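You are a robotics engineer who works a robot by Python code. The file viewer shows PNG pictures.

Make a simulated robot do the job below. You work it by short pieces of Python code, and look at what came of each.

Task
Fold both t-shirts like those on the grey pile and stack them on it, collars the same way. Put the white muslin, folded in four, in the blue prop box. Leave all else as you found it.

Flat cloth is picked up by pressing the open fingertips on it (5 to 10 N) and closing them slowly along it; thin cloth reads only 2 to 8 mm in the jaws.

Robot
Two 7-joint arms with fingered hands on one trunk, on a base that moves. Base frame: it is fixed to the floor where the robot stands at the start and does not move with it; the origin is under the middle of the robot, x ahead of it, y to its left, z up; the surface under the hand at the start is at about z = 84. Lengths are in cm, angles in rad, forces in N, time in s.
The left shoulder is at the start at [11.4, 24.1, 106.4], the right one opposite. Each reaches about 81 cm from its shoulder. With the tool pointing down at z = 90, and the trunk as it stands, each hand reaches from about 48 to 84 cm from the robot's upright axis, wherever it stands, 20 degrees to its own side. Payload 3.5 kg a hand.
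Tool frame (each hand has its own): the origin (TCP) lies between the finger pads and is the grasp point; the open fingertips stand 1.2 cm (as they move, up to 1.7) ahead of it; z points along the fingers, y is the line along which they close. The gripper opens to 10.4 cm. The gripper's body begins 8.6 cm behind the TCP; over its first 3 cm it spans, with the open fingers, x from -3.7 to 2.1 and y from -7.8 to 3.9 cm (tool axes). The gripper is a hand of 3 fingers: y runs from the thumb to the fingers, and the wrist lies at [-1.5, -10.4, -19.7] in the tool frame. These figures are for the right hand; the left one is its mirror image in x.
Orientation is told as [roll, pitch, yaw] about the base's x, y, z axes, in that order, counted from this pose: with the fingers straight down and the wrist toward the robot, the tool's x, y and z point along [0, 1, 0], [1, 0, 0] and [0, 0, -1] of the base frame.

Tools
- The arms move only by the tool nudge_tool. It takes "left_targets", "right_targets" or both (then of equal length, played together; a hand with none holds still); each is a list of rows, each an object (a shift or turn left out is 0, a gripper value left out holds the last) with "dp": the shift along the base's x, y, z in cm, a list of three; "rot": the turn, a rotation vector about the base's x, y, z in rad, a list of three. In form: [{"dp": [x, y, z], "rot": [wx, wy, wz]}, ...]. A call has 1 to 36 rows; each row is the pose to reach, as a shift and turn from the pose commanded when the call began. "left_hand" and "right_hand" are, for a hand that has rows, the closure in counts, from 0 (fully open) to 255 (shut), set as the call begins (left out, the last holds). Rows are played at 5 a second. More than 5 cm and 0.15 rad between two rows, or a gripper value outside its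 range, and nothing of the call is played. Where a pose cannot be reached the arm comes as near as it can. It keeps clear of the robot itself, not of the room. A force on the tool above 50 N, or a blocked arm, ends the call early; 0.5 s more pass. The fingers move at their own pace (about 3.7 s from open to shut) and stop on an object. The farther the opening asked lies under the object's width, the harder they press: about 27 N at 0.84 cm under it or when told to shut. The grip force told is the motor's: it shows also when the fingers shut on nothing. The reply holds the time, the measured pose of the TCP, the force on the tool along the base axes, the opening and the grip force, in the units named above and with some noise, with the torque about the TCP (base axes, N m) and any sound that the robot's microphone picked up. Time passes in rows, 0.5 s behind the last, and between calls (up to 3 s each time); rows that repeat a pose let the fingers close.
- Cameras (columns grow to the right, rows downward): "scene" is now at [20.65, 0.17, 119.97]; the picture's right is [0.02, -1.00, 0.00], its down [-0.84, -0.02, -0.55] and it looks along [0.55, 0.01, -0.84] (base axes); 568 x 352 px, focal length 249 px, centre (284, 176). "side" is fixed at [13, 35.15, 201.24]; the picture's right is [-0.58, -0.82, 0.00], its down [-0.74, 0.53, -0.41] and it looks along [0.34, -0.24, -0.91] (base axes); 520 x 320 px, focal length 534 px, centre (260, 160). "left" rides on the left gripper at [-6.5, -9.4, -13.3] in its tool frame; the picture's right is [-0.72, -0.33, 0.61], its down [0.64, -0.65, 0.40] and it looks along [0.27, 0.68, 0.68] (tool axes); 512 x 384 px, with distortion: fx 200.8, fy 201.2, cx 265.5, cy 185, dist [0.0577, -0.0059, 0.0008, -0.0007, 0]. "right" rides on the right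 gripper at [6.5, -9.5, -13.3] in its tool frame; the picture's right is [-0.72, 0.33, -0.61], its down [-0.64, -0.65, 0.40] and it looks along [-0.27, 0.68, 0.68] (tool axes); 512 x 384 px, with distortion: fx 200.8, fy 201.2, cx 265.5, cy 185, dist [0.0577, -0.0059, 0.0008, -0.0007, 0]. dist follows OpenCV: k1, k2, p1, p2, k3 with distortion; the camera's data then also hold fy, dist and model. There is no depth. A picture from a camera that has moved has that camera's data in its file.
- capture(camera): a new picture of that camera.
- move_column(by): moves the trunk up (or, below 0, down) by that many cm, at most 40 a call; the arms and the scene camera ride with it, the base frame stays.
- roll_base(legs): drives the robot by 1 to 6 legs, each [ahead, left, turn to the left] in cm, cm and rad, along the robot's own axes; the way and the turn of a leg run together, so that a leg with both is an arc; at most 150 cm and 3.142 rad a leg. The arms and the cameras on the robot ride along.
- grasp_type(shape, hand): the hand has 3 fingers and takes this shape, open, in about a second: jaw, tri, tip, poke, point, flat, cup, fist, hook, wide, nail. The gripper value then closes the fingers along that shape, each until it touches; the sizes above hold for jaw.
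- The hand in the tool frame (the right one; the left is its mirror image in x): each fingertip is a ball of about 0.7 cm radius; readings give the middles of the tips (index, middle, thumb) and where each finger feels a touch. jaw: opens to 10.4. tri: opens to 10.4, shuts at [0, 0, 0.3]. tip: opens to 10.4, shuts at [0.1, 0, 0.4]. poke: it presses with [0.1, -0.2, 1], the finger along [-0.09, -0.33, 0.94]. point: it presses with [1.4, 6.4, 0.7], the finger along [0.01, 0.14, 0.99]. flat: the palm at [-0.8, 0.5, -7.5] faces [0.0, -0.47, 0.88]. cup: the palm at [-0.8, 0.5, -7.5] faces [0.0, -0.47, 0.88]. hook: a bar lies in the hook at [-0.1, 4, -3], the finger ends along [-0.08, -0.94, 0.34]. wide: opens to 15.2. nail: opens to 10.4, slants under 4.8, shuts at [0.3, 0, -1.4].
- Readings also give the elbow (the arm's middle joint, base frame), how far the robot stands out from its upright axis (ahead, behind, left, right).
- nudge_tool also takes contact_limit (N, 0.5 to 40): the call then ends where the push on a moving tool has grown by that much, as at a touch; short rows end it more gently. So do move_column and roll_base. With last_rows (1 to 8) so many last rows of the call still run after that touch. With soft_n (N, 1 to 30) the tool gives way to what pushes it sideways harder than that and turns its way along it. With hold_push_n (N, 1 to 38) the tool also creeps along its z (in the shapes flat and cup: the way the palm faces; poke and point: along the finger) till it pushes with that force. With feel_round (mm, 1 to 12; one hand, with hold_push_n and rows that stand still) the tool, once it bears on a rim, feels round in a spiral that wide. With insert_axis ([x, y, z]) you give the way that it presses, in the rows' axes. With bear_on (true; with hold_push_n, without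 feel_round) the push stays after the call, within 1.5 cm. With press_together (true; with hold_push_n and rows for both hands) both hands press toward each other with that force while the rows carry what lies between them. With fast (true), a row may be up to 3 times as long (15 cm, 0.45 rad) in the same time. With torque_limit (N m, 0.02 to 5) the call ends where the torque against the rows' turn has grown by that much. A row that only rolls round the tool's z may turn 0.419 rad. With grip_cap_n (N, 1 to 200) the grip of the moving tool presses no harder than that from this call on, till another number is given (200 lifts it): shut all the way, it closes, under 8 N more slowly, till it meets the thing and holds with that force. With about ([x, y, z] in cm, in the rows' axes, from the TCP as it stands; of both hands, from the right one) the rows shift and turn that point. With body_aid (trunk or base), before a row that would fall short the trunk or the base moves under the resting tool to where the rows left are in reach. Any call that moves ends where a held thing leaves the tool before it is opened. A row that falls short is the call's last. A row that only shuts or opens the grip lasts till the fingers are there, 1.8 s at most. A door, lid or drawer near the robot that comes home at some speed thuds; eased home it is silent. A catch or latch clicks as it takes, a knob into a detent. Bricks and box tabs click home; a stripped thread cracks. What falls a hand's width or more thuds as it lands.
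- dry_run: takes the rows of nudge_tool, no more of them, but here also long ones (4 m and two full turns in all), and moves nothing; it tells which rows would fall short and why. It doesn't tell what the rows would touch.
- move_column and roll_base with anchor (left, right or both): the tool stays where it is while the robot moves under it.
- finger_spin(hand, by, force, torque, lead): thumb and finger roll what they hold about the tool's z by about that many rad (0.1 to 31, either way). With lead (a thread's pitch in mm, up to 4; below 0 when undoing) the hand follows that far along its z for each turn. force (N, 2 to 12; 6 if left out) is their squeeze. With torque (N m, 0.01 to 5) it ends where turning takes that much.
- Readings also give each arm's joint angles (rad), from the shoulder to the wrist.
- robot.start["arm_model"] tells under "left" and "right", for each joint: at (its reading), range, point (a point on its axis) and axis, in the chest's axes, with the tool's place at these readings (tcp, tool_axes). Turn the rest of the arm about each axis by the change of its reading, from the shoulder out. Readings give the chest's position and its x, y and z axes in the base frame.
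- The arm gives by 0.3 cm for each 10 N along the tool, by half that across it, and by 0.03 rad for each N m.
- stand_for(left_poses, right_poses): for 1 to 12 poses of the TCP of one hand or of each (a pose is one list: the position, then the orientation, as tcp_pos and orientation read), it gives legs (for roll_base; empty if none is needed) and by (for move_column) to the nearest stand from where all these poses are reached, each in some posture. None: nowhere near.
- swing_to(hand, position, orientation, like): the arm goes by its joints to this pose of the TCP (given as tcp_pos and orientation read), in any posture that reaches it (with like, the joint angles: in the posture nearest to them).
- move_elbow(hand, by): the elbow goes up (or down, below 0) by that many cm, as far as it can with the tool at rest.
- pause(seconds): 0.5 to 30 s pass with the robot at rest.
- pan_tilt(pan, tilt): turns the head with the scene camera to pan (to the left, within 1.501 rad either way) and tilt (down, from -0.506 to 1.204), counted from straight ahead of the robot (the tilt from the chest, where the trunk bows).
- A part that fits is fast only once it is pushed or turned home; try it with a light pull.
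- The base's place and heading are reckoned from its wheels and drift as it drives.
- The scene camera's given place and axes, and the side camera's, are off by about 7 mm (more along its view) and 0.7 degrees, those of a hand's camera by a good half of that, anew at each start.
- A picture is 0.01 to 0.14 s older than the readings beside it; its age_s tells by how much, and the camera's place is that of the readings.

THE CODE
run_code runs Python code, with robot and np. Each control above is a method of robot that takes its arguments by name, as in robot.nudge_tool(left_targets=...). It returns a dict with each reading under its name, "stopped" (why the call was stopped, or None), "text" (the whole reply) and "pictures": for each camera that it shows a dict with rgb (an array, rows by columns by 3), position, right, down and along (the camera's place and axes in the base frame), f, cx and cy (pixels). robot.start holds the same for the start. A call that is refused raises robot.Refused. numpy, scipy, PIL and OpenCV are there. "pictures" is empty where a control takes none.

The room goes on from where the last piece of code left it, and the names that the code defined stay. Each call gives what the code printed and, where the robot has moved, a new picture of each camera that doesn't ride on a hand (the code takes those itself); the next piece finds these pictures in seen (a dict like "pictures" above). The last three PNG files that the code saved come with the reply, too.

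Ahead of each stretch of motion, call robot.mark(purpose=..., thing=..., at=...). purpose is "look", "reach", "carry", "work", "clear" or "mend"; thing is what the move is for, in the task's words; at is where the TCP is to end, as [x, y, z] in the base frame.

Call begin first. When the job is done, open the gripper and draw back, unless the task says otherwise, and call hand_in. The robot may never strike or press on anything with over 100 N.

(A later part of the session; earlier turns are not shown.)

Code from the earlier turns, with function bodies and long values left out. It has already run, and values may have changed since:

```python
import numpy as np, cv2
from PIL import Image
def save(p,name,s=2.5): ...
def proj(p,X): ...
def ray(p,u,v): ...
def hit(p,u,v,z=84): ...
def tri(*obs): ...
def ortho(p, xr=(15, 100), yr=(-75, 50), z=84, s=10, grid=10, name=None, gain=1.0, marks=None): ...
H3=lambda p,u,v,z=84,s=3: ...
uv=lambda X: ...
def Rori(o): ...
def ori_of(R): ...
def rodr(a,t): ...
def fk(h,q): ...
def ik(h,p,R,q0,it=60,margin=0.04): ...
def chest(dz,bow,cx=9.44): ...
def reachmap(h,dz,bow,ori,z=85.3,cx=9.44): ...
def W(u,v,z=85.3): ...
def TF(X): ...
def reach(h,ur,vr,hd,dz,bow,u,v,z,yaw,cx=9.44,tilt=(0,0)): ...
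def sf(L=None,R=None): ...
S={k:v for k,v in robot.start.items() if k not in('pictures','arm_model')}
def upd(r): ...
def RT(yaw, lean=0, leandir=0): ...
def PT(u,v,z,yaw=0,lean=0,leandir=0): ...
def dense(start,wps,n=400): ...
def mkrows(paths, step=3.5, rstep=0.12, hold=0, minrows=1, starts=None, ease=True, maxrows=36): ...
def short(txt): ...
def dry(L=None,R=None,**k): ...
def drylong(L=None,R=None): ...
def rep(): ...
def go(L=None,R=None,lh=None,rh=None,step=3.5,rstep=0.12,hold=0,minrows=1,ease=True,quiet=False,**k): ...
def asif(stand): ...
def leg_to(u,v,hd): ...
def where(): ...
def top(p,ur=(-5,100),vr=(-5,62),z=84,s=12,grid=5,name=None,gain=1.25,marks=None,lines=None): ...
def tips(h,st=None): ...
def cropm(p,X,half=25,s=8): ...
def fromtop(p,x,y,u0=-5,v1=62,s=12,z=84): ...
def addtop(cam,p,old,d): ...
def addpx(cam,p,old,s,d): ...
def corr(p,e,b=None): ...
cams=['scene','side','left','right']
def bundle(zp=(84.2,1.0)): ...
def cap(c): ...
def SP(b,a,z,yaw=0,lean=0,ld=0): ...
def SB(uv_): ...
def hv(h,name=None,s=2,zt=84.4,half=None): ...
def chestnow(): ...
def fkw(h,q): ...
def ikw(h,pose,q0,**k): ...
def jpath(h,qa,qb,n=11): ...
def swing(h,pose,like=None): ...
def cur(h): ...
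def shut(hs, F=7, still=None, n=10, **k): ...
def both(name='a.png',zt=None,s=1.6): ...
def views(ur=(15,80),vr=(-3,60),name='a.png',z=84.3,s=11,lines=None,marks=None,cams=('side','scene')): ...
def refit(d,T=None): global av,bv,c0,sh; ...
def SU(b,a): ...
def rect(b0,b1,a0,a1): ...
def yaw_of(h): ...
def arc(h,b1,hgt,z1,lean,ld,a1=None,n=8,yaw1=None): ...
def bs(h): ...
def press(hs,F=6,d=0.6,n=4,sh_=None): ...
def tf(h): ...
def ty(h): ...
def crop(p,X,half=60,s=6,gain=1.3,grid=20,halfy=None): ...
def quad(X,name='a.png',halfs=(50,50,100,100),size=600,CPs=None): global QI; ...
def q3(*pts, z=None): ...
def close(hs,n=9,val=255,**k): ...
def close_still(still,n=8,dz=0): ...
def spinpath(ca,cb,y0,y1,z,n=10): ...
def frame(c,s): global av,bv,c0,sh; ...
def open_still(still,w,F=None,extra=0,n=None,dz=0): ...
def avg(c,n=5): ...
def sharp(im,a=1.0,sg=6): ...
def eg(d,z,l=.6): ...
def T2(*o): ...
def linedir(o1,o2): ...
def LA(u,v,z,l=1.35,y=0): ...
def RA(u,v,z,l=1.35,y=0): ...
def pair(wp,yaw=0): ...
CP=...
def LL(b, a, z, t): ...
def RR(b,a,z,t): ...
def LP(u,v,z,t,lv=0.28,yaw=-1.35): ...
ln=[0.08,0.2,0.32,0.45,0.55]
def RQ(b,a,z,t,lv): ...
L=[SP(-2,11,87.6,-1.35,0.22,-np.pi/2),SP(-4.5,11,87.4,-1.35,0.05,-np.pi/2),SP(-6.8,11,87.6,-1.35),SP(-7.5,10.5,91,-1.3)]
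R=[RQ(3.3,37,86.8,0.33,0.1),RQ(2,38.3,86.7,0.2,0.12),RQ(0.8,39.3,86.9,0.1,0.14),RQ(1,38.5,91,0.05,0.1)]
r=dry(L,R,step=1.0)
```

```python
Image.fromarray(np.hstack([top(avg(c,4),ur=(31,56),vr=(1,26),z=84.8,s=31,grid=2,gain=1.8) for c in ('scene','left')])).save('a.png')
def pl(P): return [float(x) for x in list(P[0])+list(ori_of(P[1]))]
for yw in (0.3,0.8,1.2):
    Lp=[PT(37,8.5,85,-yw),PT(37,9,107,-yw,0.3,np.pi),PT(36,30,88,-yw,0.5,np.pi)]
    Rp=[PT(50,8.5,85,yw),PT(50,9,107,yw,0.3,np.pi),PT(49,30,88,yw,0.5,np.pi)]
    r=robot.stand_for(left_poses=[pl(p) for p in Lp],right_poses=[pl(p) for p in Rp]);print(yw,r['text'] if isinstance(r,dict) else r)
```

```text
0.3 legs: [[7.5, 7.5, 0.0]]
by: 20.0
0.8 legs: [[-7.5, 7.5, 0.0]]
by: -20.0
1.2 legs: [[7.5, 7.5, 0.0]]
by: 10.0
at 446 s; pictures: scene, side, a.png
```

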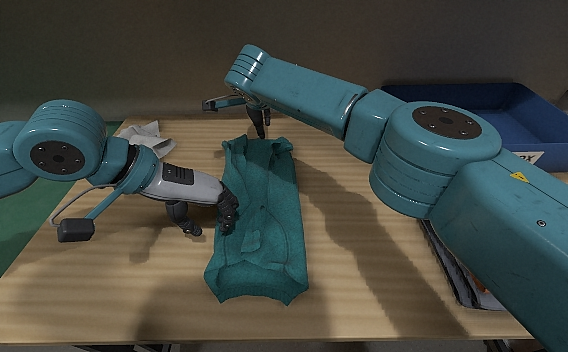

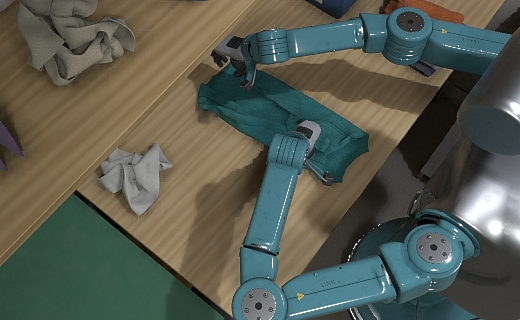

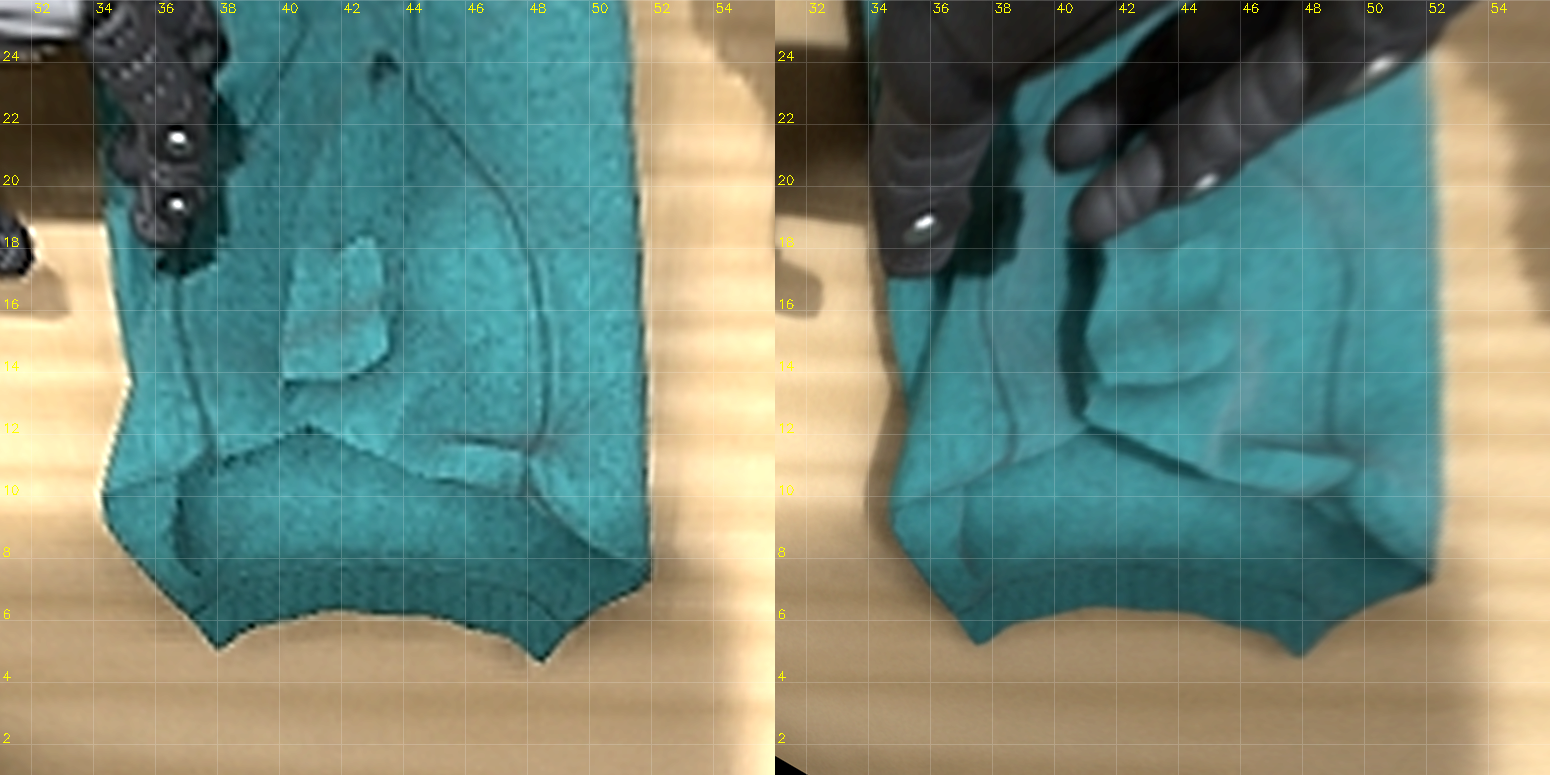

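```python
L=[PT(36.3,16,91,-0.9)];R=[PT(50,17,91,0.7)]
r=dry(L,R)
if 'every row' in r['text']:
    robot.mark(purpose='reach',thing='teal t-shirt, shoulders',at=[float(x) for x in W(49.5,9,85.3)])
    go(L,R,rh=200,lh=200,quiet=True)
    upd(robot.move_column(by=13,anchor='both'));rep();where()
    for lnE,vE in ((0.8,30),(0.6,30),(0.6,34)):
        Lp=[PT(37.3,9,88,-0.8),PT(37.3,9,85,-0.8),PT(37.3,10,106,-0.8,0.2,np.pi),PT(36.5,20,100,-0.8,0.4,np.pi),PT(36,vE,88,-0.8,lnE,np.pi)]
        Rp=[PT(49.3,8.7,88,0.65),PT(49.3,8.7,85,0.65),PT(49.3,10,106,0.65,0.2,np.pi),PT(48.5,20,100,0.65,0.4,np.pi),PT(48,vE,88,0.65,lnE,np.pi)]
        dry(Lp,Rp,step=4.5)
```

```text
10 rows: every row is in reach
left uvz [36.3 16.  90.9] rpy [-0.  -0.  -0.9] F [0.6, -0.2, -0.3] w 2.08 gF 0.0 q [ 1.3   0.9  -1.57  2.05  1.   -0.8   0.37] elb [  3.  -2. 116.]
right uvz [50.  17.1 90.9] rpy [-0.   0.   0.7] F [0.0, -0.3, -0.3] w 2.21 gF 0.0 q [ 1.38  0.5  -1.68  1.94  0.72 -1.01  0.96] elb [ 85.   5. 115.]
t 450.6 stopped None
robot u,v,hd [ 49.1 -27.4] 0.003 chest [14.57, -27.03, 123.83] [0.9539, 0.2821, -0.1029] out [50.0, 24.0, 52.0, 42.0]
22 rows: left hand would fall short: row 20, 21, 22 (row 20: the arm is stretched; short by 0.8 cm and 0.017 rad; the last pose is in reach with the trunk moved by -25.0 cm; with body_aid the robot looks for a place from which the rows are in reach)
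right hand would fall short: row 20, 21, 22 (row 20: the arm is stretched; short by 1.9 cm and 0.052 rad; the last pose is in reach with the trunk moved by -30.0 cm; with body_aid the robot looks for a place from which the rows are in reach)
22 rows: left hand would fall short: row 22 (row 22: the arm is stretched; short by 1.8 cm and 0.017 rad; the last pose is in reach with the trunk moved by -15.0 cm; with body_aid the robot looks for a place from which the rows are in reach)
right hand would fall short: row 21, 22 (row 21: the arm is stretched; short by 1.5 cm and 0.017 rad; the last pose is in reach with the trunk moved by -20.0 cm; with body_aid the robot looks for a place from which the rows are in reach)
23 rows: left hand would fall short: row 21, 22, 23 (row 21: the arm is stretched; short by 1.3 cm and 0.017 rad; the last pose is in reach with the trunk moved by -25.0 cm; with body_aid the robot looks for a place from which the rows are in reach)
right hand would fall short: row 20, 21, 22, 23 (row 20: the arm is stretched; short by 0.3 cm and 0.0 rad; the last pose is in reach with the trunk moved by -20.0 cm; with body_aid the robot looks for a place from which the rows are in reach)
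at 451 s; pictures: scene, side
```

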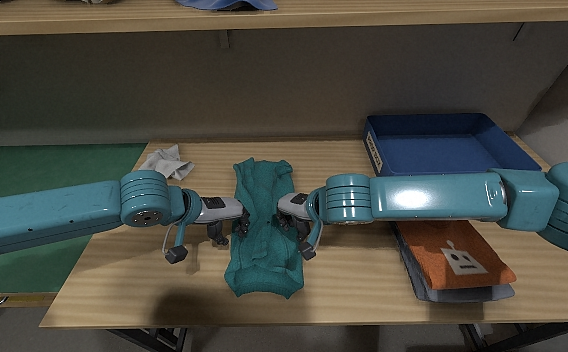

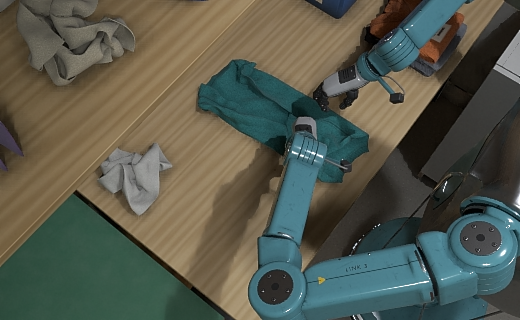

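```python
L=[PT(37.8,9.0,87.8,-0.6)];R=[PT(48.9,8.6,87.8,0.6)]
r=dry(L+[PT(37.8,9.0,85,-0.6),PT(37.3,8.1,85,-0.6),PT(37.3,9,105,-0.6,0.15,np.pi),PT(36.6,20,99,-0.6,0.35,np.pi),PT(36,29,88,-0.6,0.5,np.pi)],R+[PT(48.9,8.6,85,0.6),PT(49.4,7.7,85,0.6),PT(49.4,9,105,0.6,0.15,np.pi),PT(48.7,20,99,0.6,0.35,np.pi),PT(48.1,29,88,0.6,0.5,np.pi)],step=4.5)
r=dry(L+[PT(37.8,9.0,85,-0.6)],R+[PT(48.9,8.6,85,0.6)])
if 'every row' in r['text']:
    go(L,R,hold=1,step=3)
    both('b.png',zt=84.6)
```

```text
23 rows: every row is in reach
5 rows: every row is in reach
left uvz [37.8  9.  87.8] rpy [-0.   0.  -0.6] F [0.5, -0.4, 0.2] w 2.08 gF 0.1 q [ 1.03  0.88 -1.54  2.31  0.43 -1.1   0.99] elb [  4.  -5. 111.]
right uvz [48.9  8.5 87.9] rpy [0.  0.  0.6] F [0.2, -0.1, 0.3] w 2.21 gF 0.1 q [ 1.22  0.46 -1.74  2.16  0.41 -1.27  1.27] elb [ 84.   4. 111.]
t 451.9 stopped None
  > left joints allow a turn about the tool's z of: [4.014, -1.047]
  > right joints allow a turn about the tool's z of: [1.745, -0.873]
at 452 s; pictures: scene, side, b.png
```

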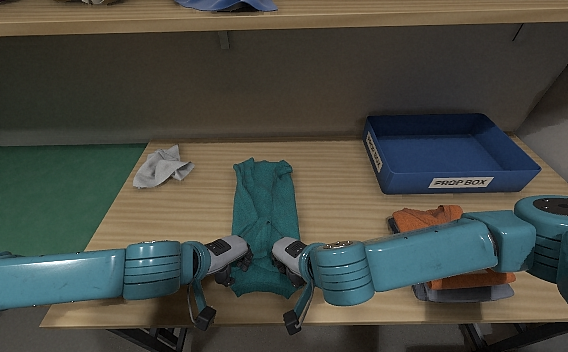

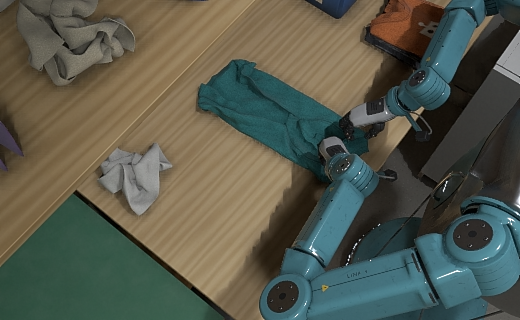

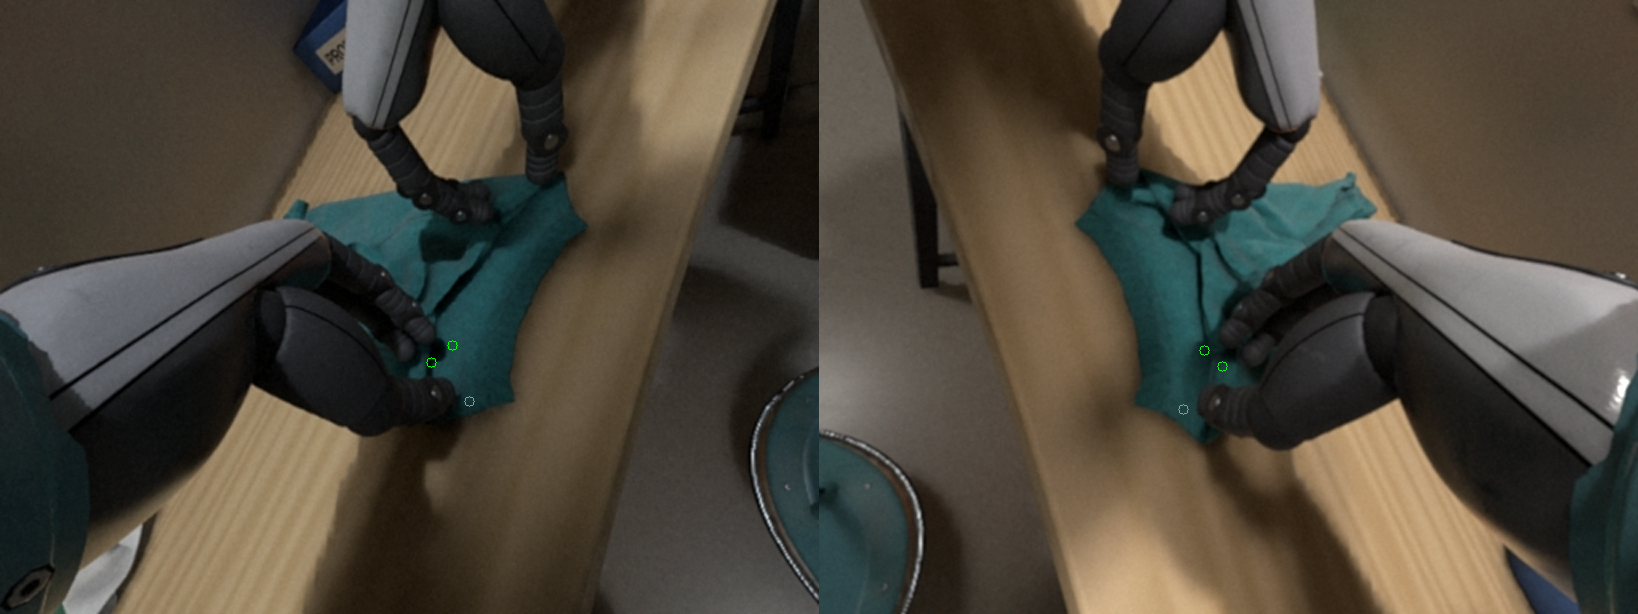

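```python
press(['left','right'],F=7,d=2.2,n=4)
shut(['left','right'],F=7,n=8)
if min(S['left_gripper_force'],S['right_gripper_force'])>15:
    robot.mark(purpose='work',thing='teal t-shirt, fold in half',at=[float(x) for x in W(48,29,88)])
    L=[PT(37.7,9.2,90,-0.6,0.04,np.pi),PT(37.5,10.5,103.5,-0.6,0.15,np.pi)]
    R=[PT(49.0,9.0,90,0.6,0.04,np.pi),PT(48.9,10.7,103.5,0.6,0.15,np.pi)]
    go(L,R,step=2.5)
    for c in cams: CP[c]=cap(c)
    views(ur=(25,65),vr=(-2,55),name='a.png',s=15,lines=[rect(-8.8,8.8,0,43)])
    both('b.png')
```

```text
left uvz [37.9  9.1 85. ] rpy [-0.  -0.  -0.6] F [0.5, -0.9, 6.5] w 0.0 gF 27.4 q [ 0.97  0.86 -1.55  2.24  0.36 -1.05  0.99] elb [  4.  -5. 110.]
right uvz [48.8  8.7 85.1] rpy [-0.   -0.01  0.6 ] F [0.5, 1.8, 6.5] w 0.0 gF 27.3 q [ 1.16  0.45 -1.76  2.1   0.34 -1.23  1.26] elb [ 84.   3. 109.]
t 457.6 stopped None
  > left_mean force: [0.98, -0.82, 7.0]
  > right_mean force: [0.12, 1.67, 6.61]
  > left joints allow a turn about the tool's z of: [4.014, -1.047]
  > right joints allow a turn about the tool's z of: [1.92, -0.873]
left uvz [ 37.3  10.4 103.5] rpy [-0.08  0.13 -0.6 ] F [1.0, -0.7, -0.2] w 0.0 gF 2.8 q [ 1.43  0.87 -1.28  2.33  1.2  -1.36  0.87] elb [  4.  -1. 119.]
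right uvz [ 49.1  10.6 103.3] rpy [0.08 0.13 0.6 ] F [-0.2, 0.6, -0.5] w 0.0 gF 27.2 q [ 1.54  0.46 -1.42  2.16  1.09 -1.41  1.12] elb [ 84.   6. 120.]
t 459.9 stopped None
  > left joints allow a turn about the tool's z of: [3.665, -2.793]
  > right joints allow a turn about the tool's z of: [2.618, -3.665]
at 460 s; pictures: scene, side, a.png, b.png
```

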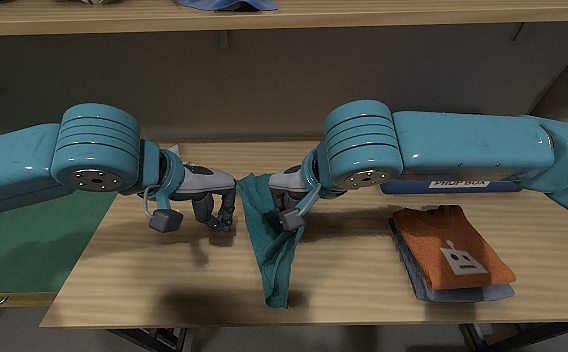

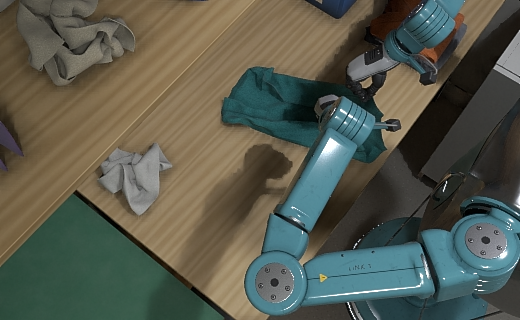

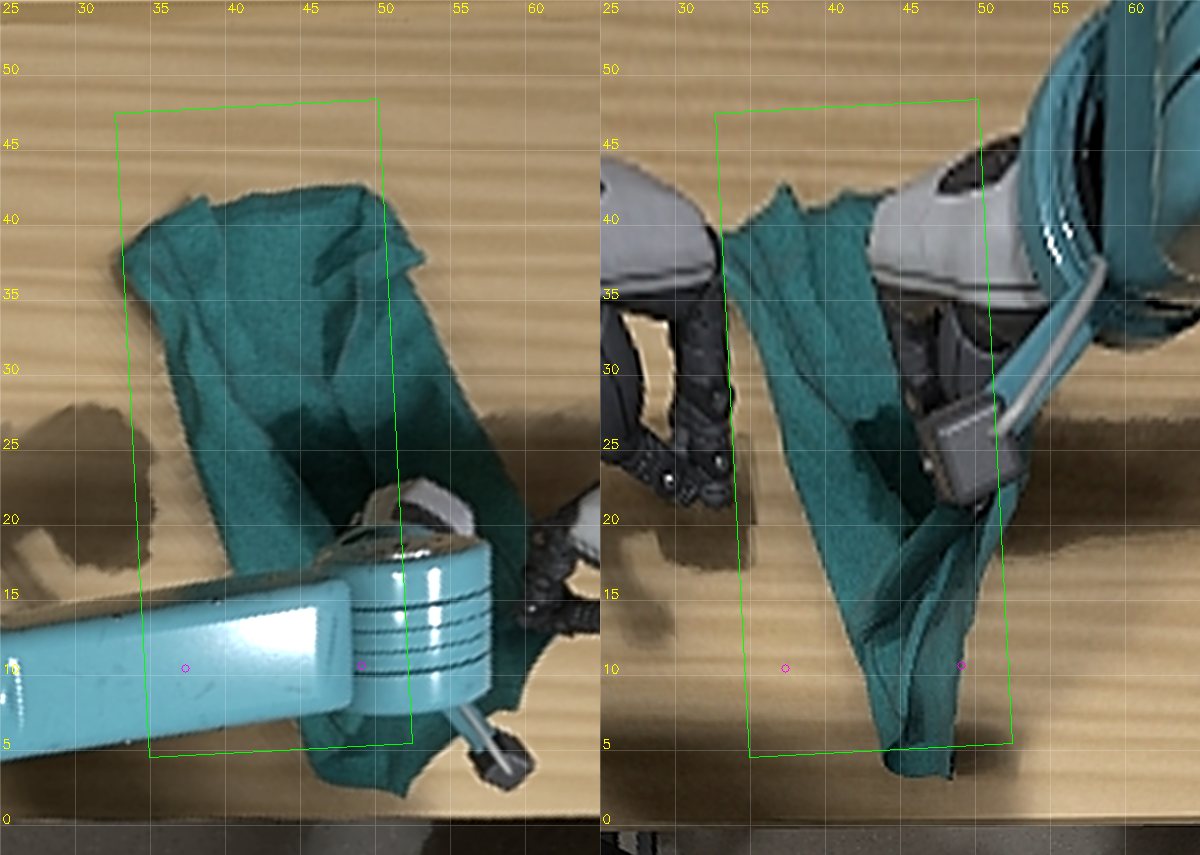

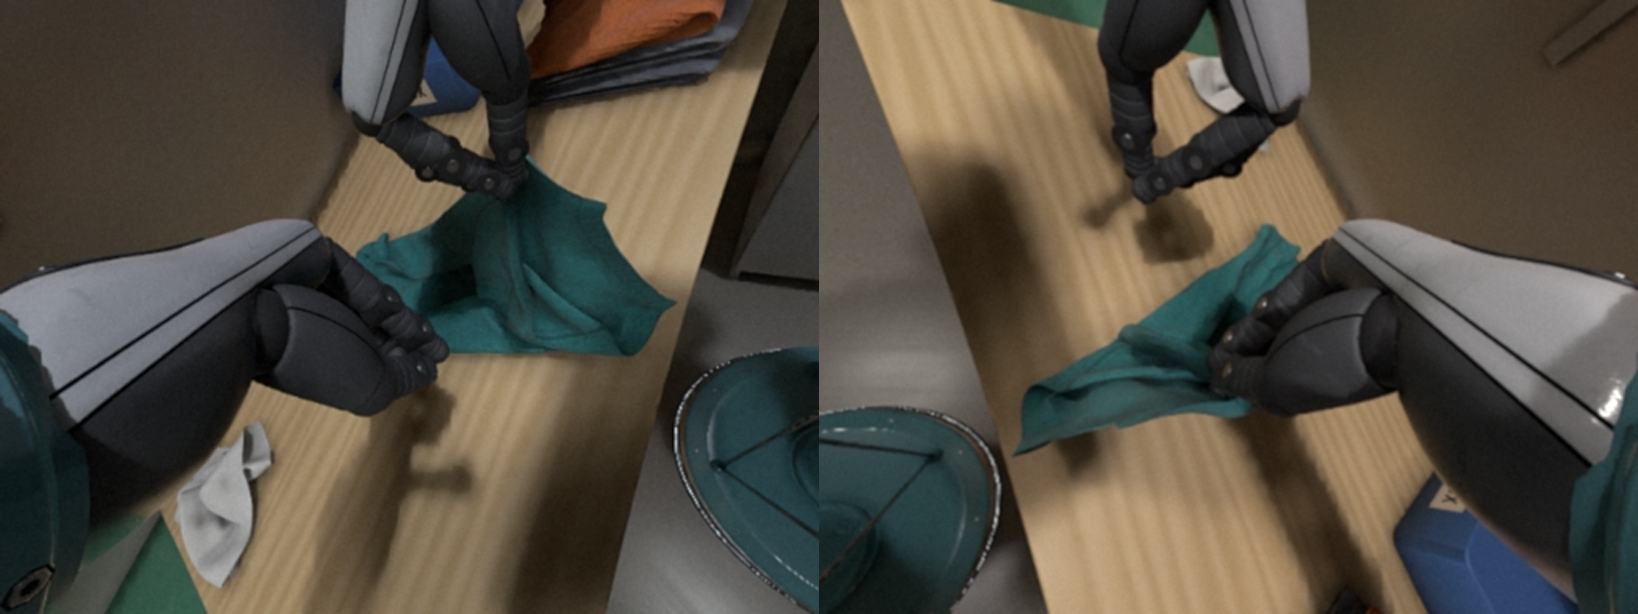

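```python
robot.mark(purpose='mend',thing='teal t-shirt, lay the shoulder back',at=[float(x) for x in W(57.5,8.3,86.4)])
R=[PT(51,9.6,98,0.66,0.1,np.pi),PT(55.3,8.6,92.5,0.78,0.04,np.pi),PT(57.5,8.0,86.4,0.88)]
L=[PT(37.6,10.4,100,-0.6,0.1,np.pi),PT(38.3,10,97,-0.58,0.04,np.pi),PT(39.5,9.5,94,-0.55)]
r=dry(L,R,step=2.5)
if 'every row' in r['text']:
    go(L,R,lh=175,step=2.2)
    views(ur=(25,70),vr=(-4,50),name='a.png',s=16)
    both('b.png')
```

```text
10 rows: every row is in reach
left uvz [39.5  9.5 94. ] rpy [ 0.    0.   -0.55] F [0.4, -0.6, 0.8] w 3.19 gF 0.1 q [ 1.17  0.81 -1.47  2.4   0.59 -1.3   1.06] elb [  5.  -2. 113.]
right uvz [57.5  8.  86.4] rpy [0.   0.01 0.88] F [-1.2, -0.9, 0.9] w 0.0 gF 27.0 q [ 1.17  0.83 -1.71  2.23  0.53 -0.9   0.8 ] elb [ 93.  -2. 112.]
t 462.9 stopped None
  > left joints allow a turn about the tool's z of: [4.014, -1.745]
  > right joints allow a turn about the tool's z of: [1.222, -0.524]
at 463 s; pictures: scene, side, a.png, b.png
```

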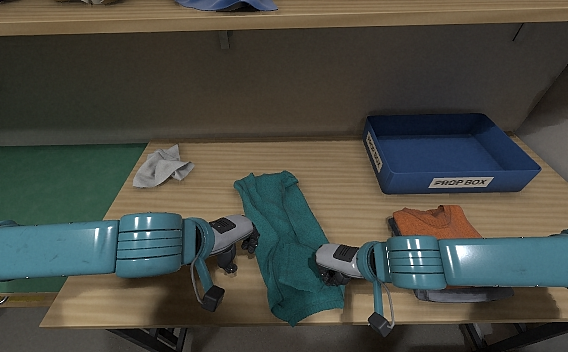

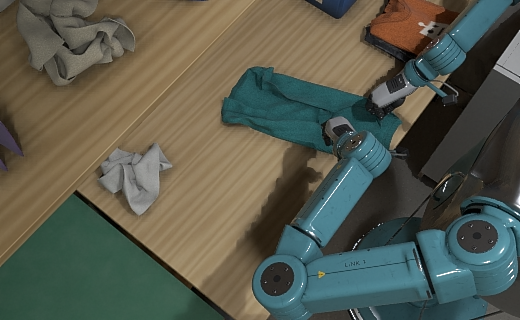

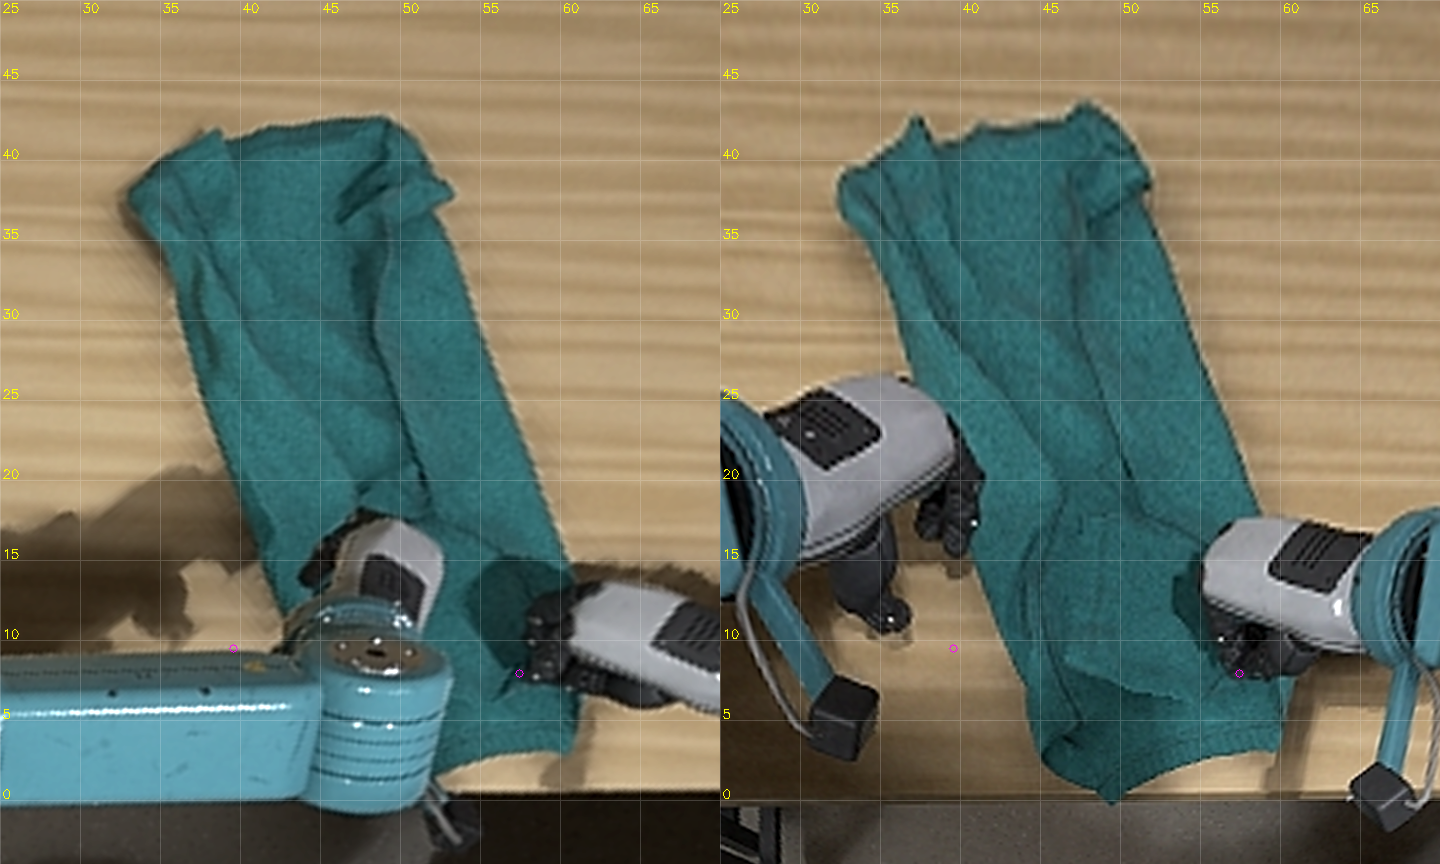

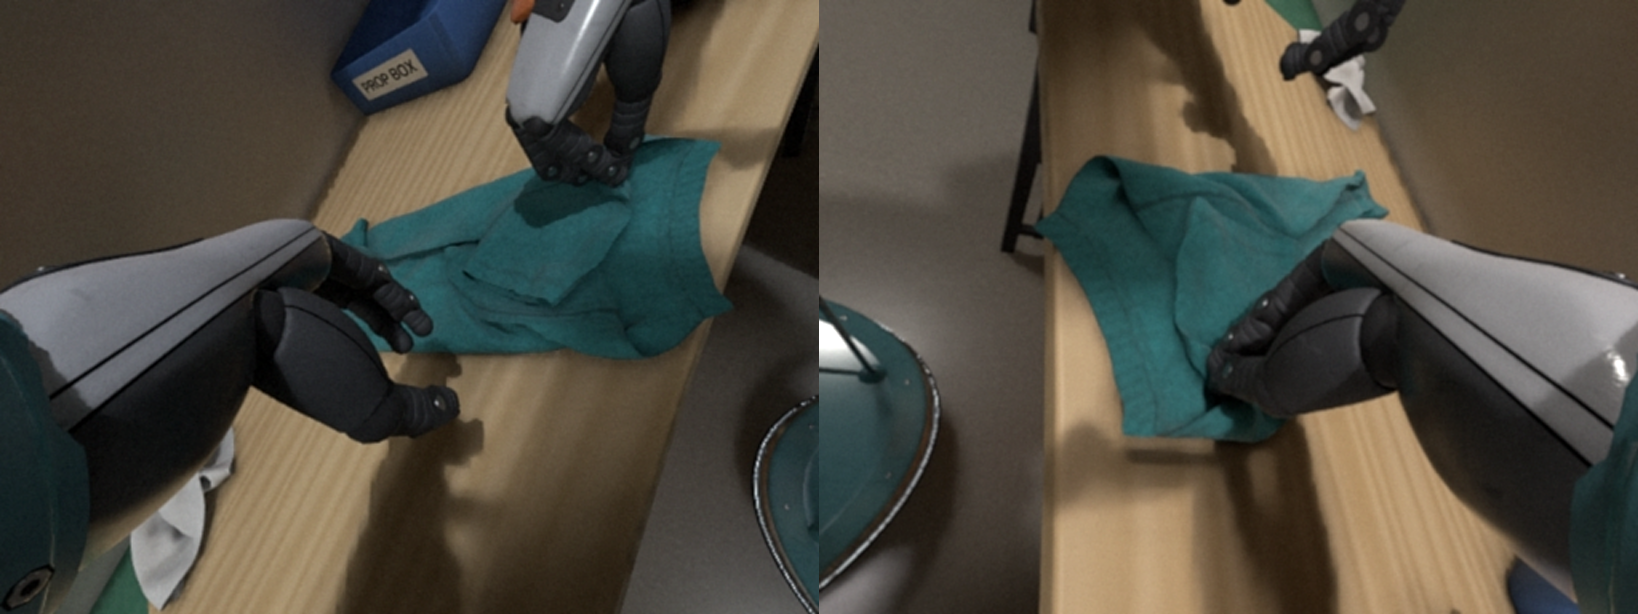

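```python
frame((54.6,1.7),0.317)
Image.fromarray(np.hstack([top(avg(c,3),ur=(40,65),vr=(-3,22),z=84.8,s=31,grid=2,gain=1.9,lines=[rect(-8.8,8.8,0,43)]) for c in ('scene','left','right')])).save('a.png')
for st in ((49.1,-27.4,0.003),(49.1,-32,0.0),(55,-31,0.2)):
  A=asif(st)
  for yl in (-0.55,-0.85):
    Lp=[SP(-6.2,5,88,yl),SP(-6.2,5,85,yl),SP(-6.2,6.5,104,yl,0.15,np.pi),SP(-6.2,18,99,yl,0.35,np.pi),SP(-6.2,27,88,yl,0.5,np.pi)]
    Rp=[SP(4.7,5.1,86.4,0.4),SP(4.7,5.1,86.4,0.4),SP(4.7,6.5,104,0.4,0.15,np.pi),SP(4.7,18,99,0.4,0.35,np.pi),SP(4.7,27,88,0.4,0.5,np.pi)]
    print(st,yl);drylong(A(Lp),A(Rp))
```

```text
(49.1, -27.4, 0.003) -0.55
every row is in reach
(49.1, -27.4, 0.003) -0.85
every row is in reach
(49.1, -32, 0.0) -0.55
right hand would fall short: row 5 (row 5: the arm is stretched; short by 4.2 cm and 0.035 rad; the last pose is in reach with the trunk moved by -10.0 cm; with body_aid the robot looks for a place from which the rows are in reach)
(49.1, -32, 0.0) -0.85
right hand would fall short: row 5 (row 5: the arm is stretched; short by 4.2 cm and 0.035 rad; the last pose is in reach with the trunk moved by -10.0 cm; with body_aid the robot looks for a place from which the rows are in reach)
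(55, -31, 0.2) -0.55
right hand would fall short: row 5 (row 5: the arm is stretched; short by 0.5 cm and 0.0 rad; the last pose is in reach with the trunk moved by -15.0 cm; with body_aid the robot looks for a place from which the rows are in reach)
(55, -31, 0.2) -0.85
left hand would fall short: row 5 (row 5: the arm is stretched; short by 0.8 cm and 0.017 rad; the last pose is in reach with the trunk moved by -15.0 cm; with body_aid the robot looks for a place from which the rows are in reach)
right hand would fall short: row 5 (row 5: the arm is stretched; short by 0.5 cm and 0.0 rad; the last pose is in reach with the trunk moved by -15.0 cm; with body_aid the robot looks for a place from which the rows are in reach)
at 463 s; pictures: scene, side
```

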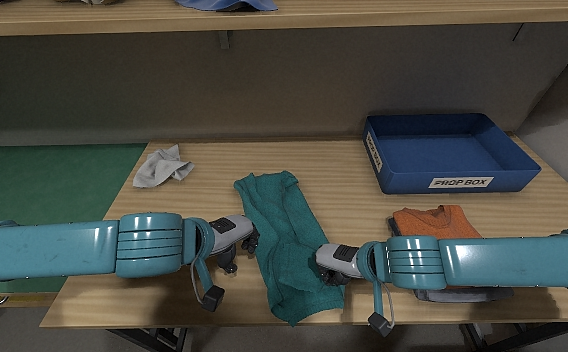

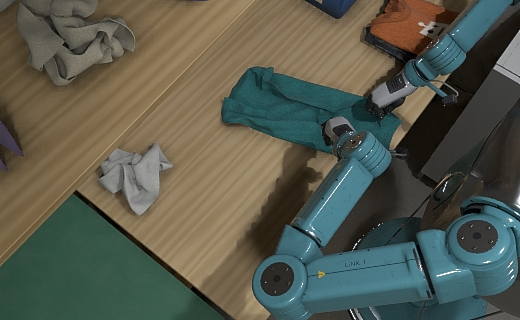

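```python
Image.fromarray(np.hstack([top(avg(c,3),ur=(40,65),vr=(-3,22),z=84.8,s=31,grid=2,gain=1.9,lines=[rect(-8.8,8.8,0,43)]) for c in ('scene','left')])).save('b.png')
```

```text
at 463 s; pictures: b.png
```

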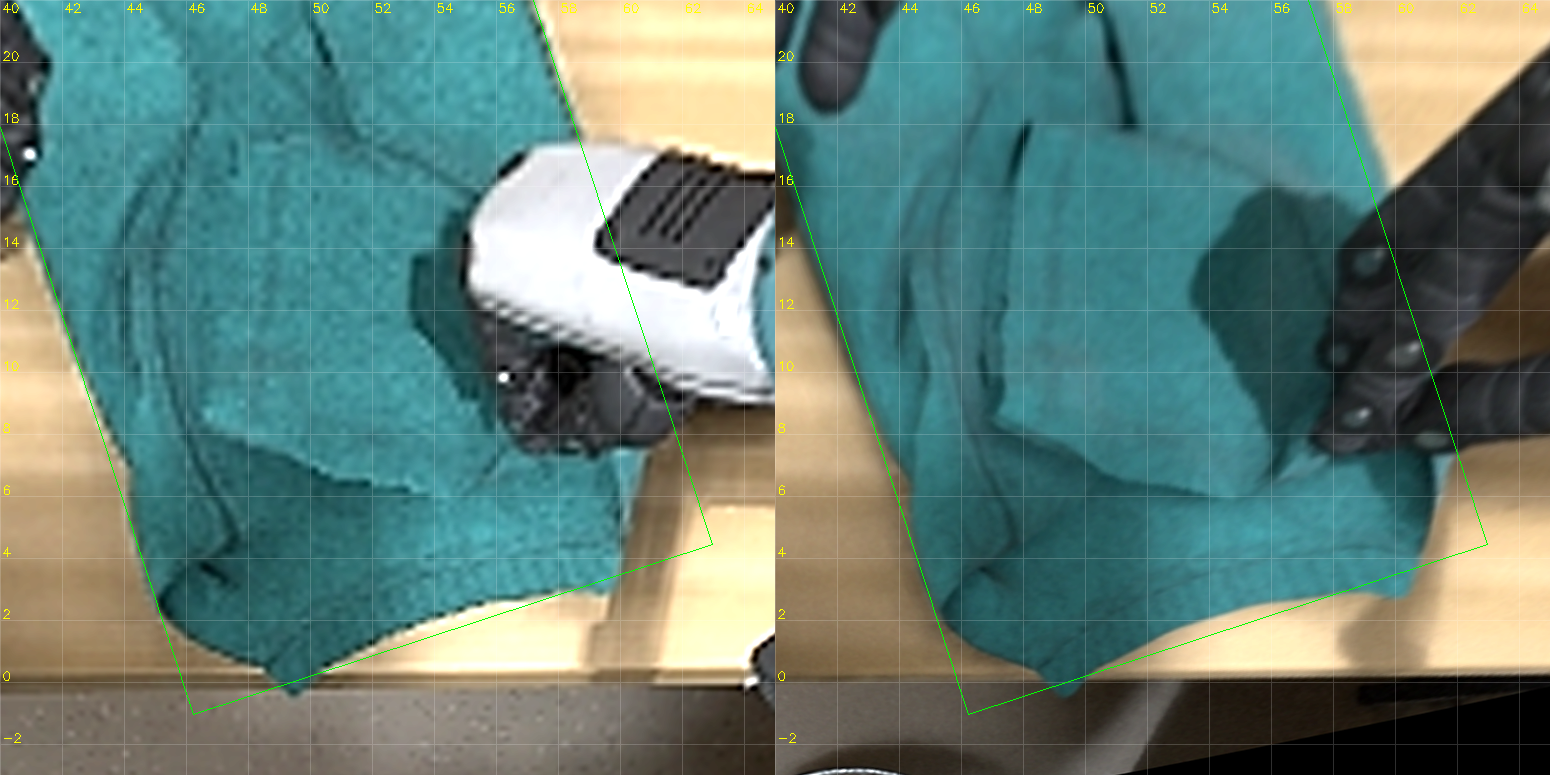

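```python
def PTt(u,v,z,yaw,t=0.04): return PT(u,v,z,yaw,t,yaw)   # thumb lower by ~4*t cm
go(L=[PT(42,7.5,92,-0.45)],R=[PT(58.2,7.6,86.2,0.88)],lh=190,rh=190,minrows=5,quiet=True)
go(L=[PTt(46.6,3.8,89.3,-0.3)],R=[PT(59.3,7.2,89.5,0.8)],step=2,hold=1)
Image.fromarray(np.hstack([top(avg(c,3),ur=(42,66),vr=(-3,14),z=84.6,s=32,grid=2,gain=1.9,marks=[TF(t) for h in ('left','right') for t in tips(h)]) for c in ('left','right')])).save('a.png')
both('b.png',zt=84.6)
```

```text
left uvz [45.5  4.6 89.9] rpy [ 0.   -0.03 -0.34] F [0.3, 0.2, 0.4] w 2.75 gF 0.1 q [ 0.97  0.49 -1.58  2.38  0.21 -1.68  1.38] elb [ 13.  -1. 106.]
right uvz [59.3  7.2 89.5] rpy [0.01 0.   0.8 ] F [-0.3, -0.1, -0.6] w 2.71 gF 0.1 q [ 1.19  0.92 -1.66  2.36  0.55 -0.98  0.87] elb [ 95.  -3. 114.]
t 465.5 stopped None
  > left hand out of reach, approached as far as the arm can: row 4 (row 4: the arm would meet the robot's body; short by 1.4 cm and 0.035 rad)
  > left joints allow a turn about the tool's z of: [0.0, 0.0]
  > right joints allow a turn about the tool's z of: [1.047, -4.014]
at 466 s; pictures: scene, side, a.png, b.png
```

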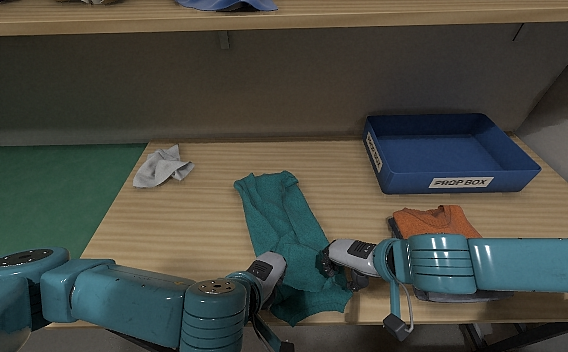

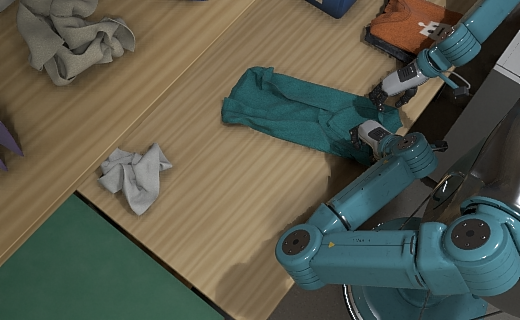

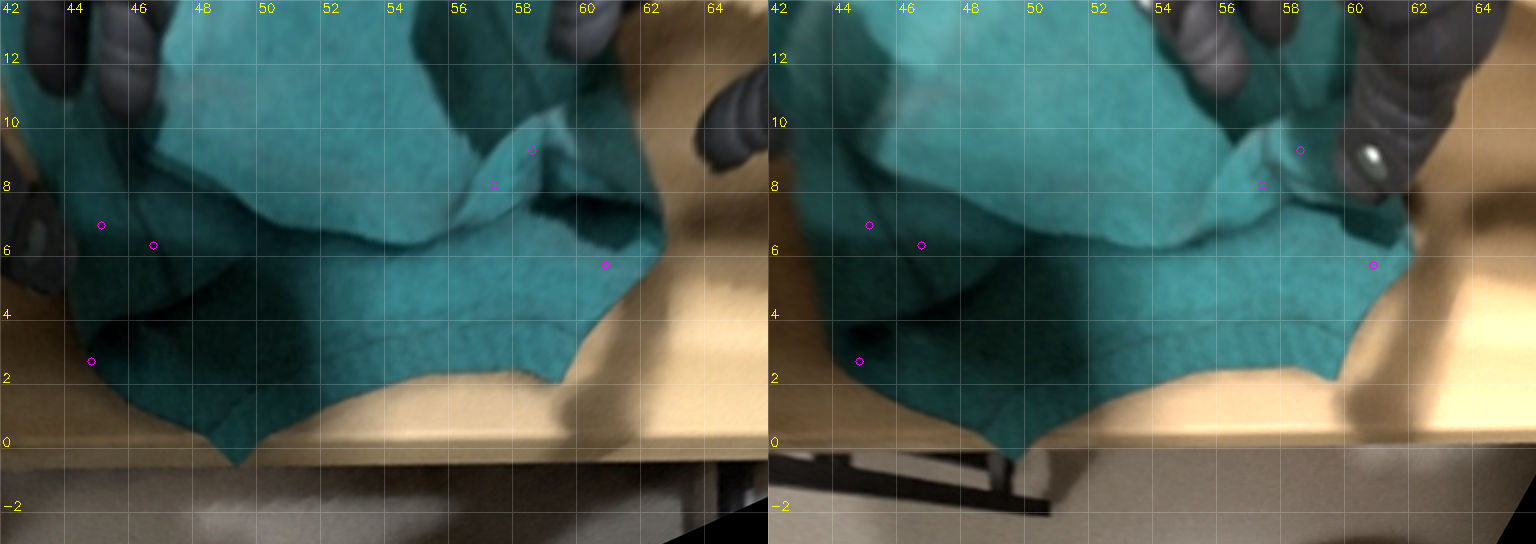

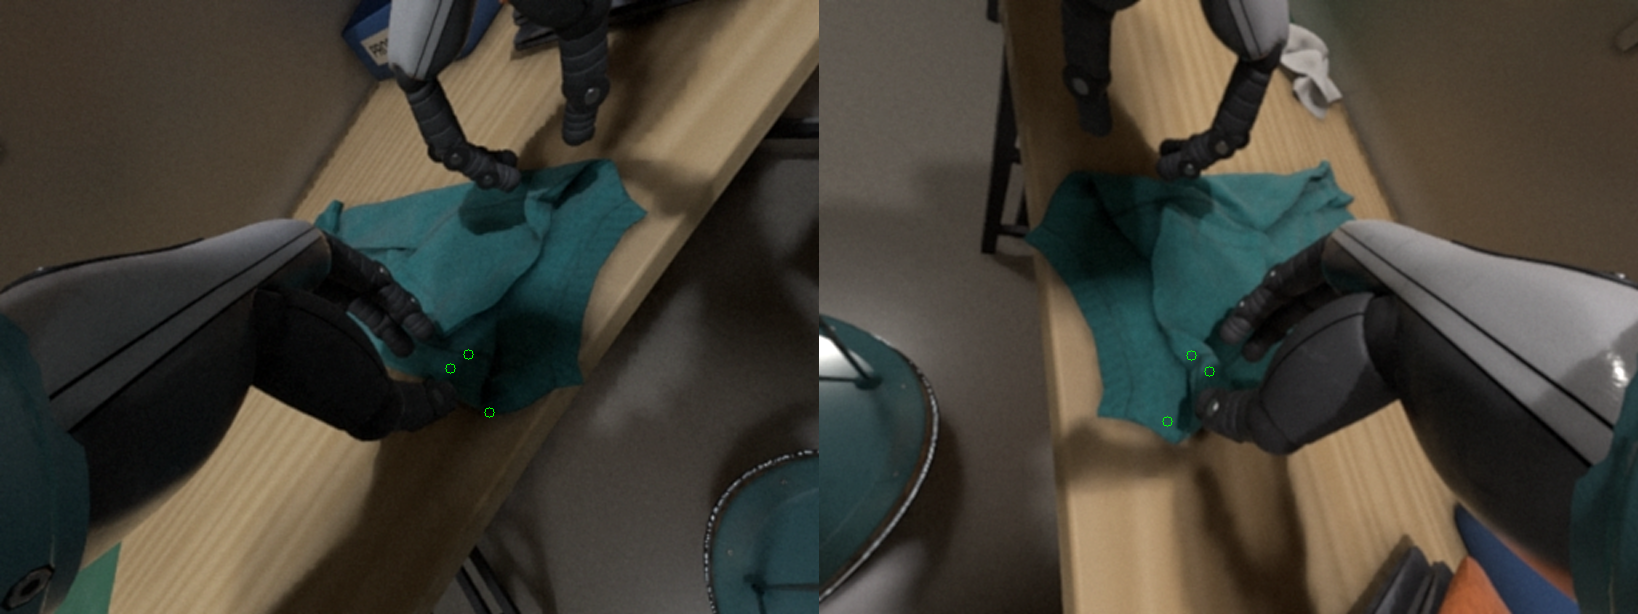

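```python
L=[PT(45.5,4.2,89.5,-1.15),PT(45.5,4.2,89.5,-1.15),PT(48.2,2.9,87.5,-1.15),PT(48.2,2.9,85,-1.15)]
R=[PT(58.3,4.7,87.5,1.6),PT(58.3,4.7,85,1.6),PT(59.4,4.75,85,1.6),PT(59.4,4.75,85,1.6)]
dry(L,R)
L+=[PT(47.2,2.5,85,-1.15),PT(45,5,98,-1.3,0.1,np.pi),PT(42,6,110,-1.42,0.2,np.pi),PT(42,9,103,-1.42,0.45,np.pi)]
R+=[PT(59.4,4.75,85,1.6),PT(57.3,6,98,1.45,0.1,np.pi),PT(54.4,6,110,1.3,0.2,np.pi),PT(54.4,9,103,1.3,0.45,np.pi)]
drylong(L,R);
```

```text
12 rows: left hand would fall short: row 1, 2, 3, 4, 5, 6, 7, 8, 9, 10, 11, 12 (row 1: the arm would meet the robot's body; short by 0.1 cm and 0.07 rad; another posture of the arm reaches the last pose; with body_aid the robot looks for a place from which the rows are in reach)
left hand would fall short: row 1, 2, 3, 4, 5, 6, 7 (row 1: the arm would meet the robot's body; short by 0.6 cm and 0.82 rad; another posture of the arm reaches the last pose; with body_aid the robot looks for a place from which the rows are in reach)
at 466 s; pictures: scene, side
```

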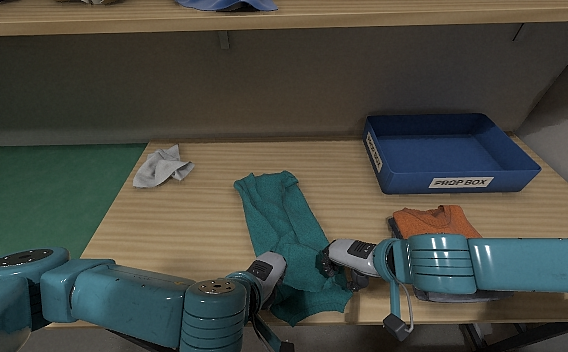

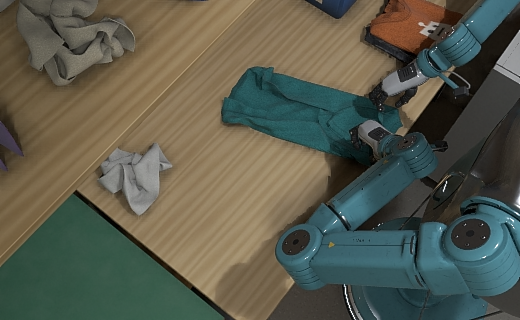

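```python
for st in ((49.1,-31.5,0.0),(52,-32,0.1),(52,-33.5,0.1)):
    A=asif(st)
    L=[PT(45.5,4.2,89.5,-0.6),PT(45.5,4.2,89.5,-1.15),PT(48.2,2.9,87.5,-1.15),PT(48.2,2.9,85,-1.15),PT(47.2,2.5,85,-1.15),PT(45,5,98,-1.3,0.1,np.pi),PT(42,6,110,-1.42,0.2,np.pi),PT(42,9,103,-1.42,0.45,np.pi)]
    R=[PT(58.3,4.7,87.5,1.2),PT(58.3,4.7,87.5,1.6),PT(58.3,4.7,85,1.6),PT(59.4,4.75,85,1.6),PT(59.4,4.75,85,1.6),PT(57.3,6,98,1.45,0.1,np.pi),PT(54.4,6,110,1.3,0.2,np.pi),PT(54.4,9,103,1.3,0.45,np.pi)]
    print(st);drylong(A(L),A(R))
```

```text
(49.1, -31.5, 0.0)
every row is in reach
(52, -32, 0.1)
every row is in reach
(52, -33.5, 0.1)
every row is in reach
at 466 s; pictures: scene, side
```

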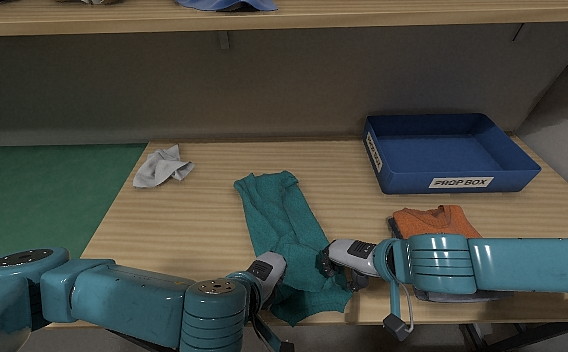

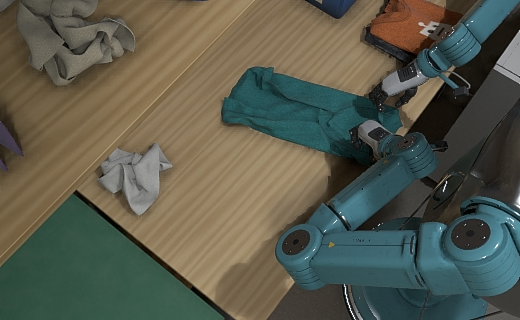

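```python
robot.mark(purpose='reach',thing='teal t-shirt, shoulders',at=[float(x) for x in W(58.3,4.7,85.2)])
upd(robot.roll_base(legs=[leg_to(49.1,-31.7,0.0)],anchor='both'));where()
L=[PT(45.5,3.6,88.5,-1.15)];R=[PT(58.3,4.7,87.3,1.6)]
r=dry(L,R)
if 'every row' in r['text']:
    go(L,R,lh=195,rh=195,hold=1)
    Image.fromarray(np.hstack([top(avg(c,3),ur=(42,66),vr=(-3,14),z=84.5,s=32,grid=2,gain=1.9,marks=[TF(t) for h in ('left','right') for t in tips(h)]) for c in ('left','right')])).save('a.png')
    both('b.png',zt=84.5)
```

```text
robot u,v,hd [ 48.9 -31.6] -0.0 chest [10.34, -28.26, 123.95] [0.9547, 0.2795, -0.1018] out [44.0, 24.0, 42.0, 52.0]
9 rows: every row is in reach
left uvz [45.5  3.7 88.5] rpy [ 0.    0.   -1.15] F [1.0, -0.5, 0.8] w 2.33 gF 0.0 q [ 1.26  0.68 -1.69  2.15  0.79 -0.85  0.49] elb [  8.  -3. 113.]
right uvz [58.3  4.7 87.2] rpy [0.  0.  1.6] F [0.7, 0.3, -0.2] w 2.56 gF 0.1 q [ 1.48  0.78 -1.92  1.97  1.58 -0.6  -0.55] elb [ 92.  -3. 118.]
t 469.7 stopped None
  > left joints allow a turn about the tool's z of: [3.491, -1.396]
  > right joints allow a turn about the tool's z of: [2.793, -2.967]
at 470 s; pictures: scene, side, a.png, b.png
```

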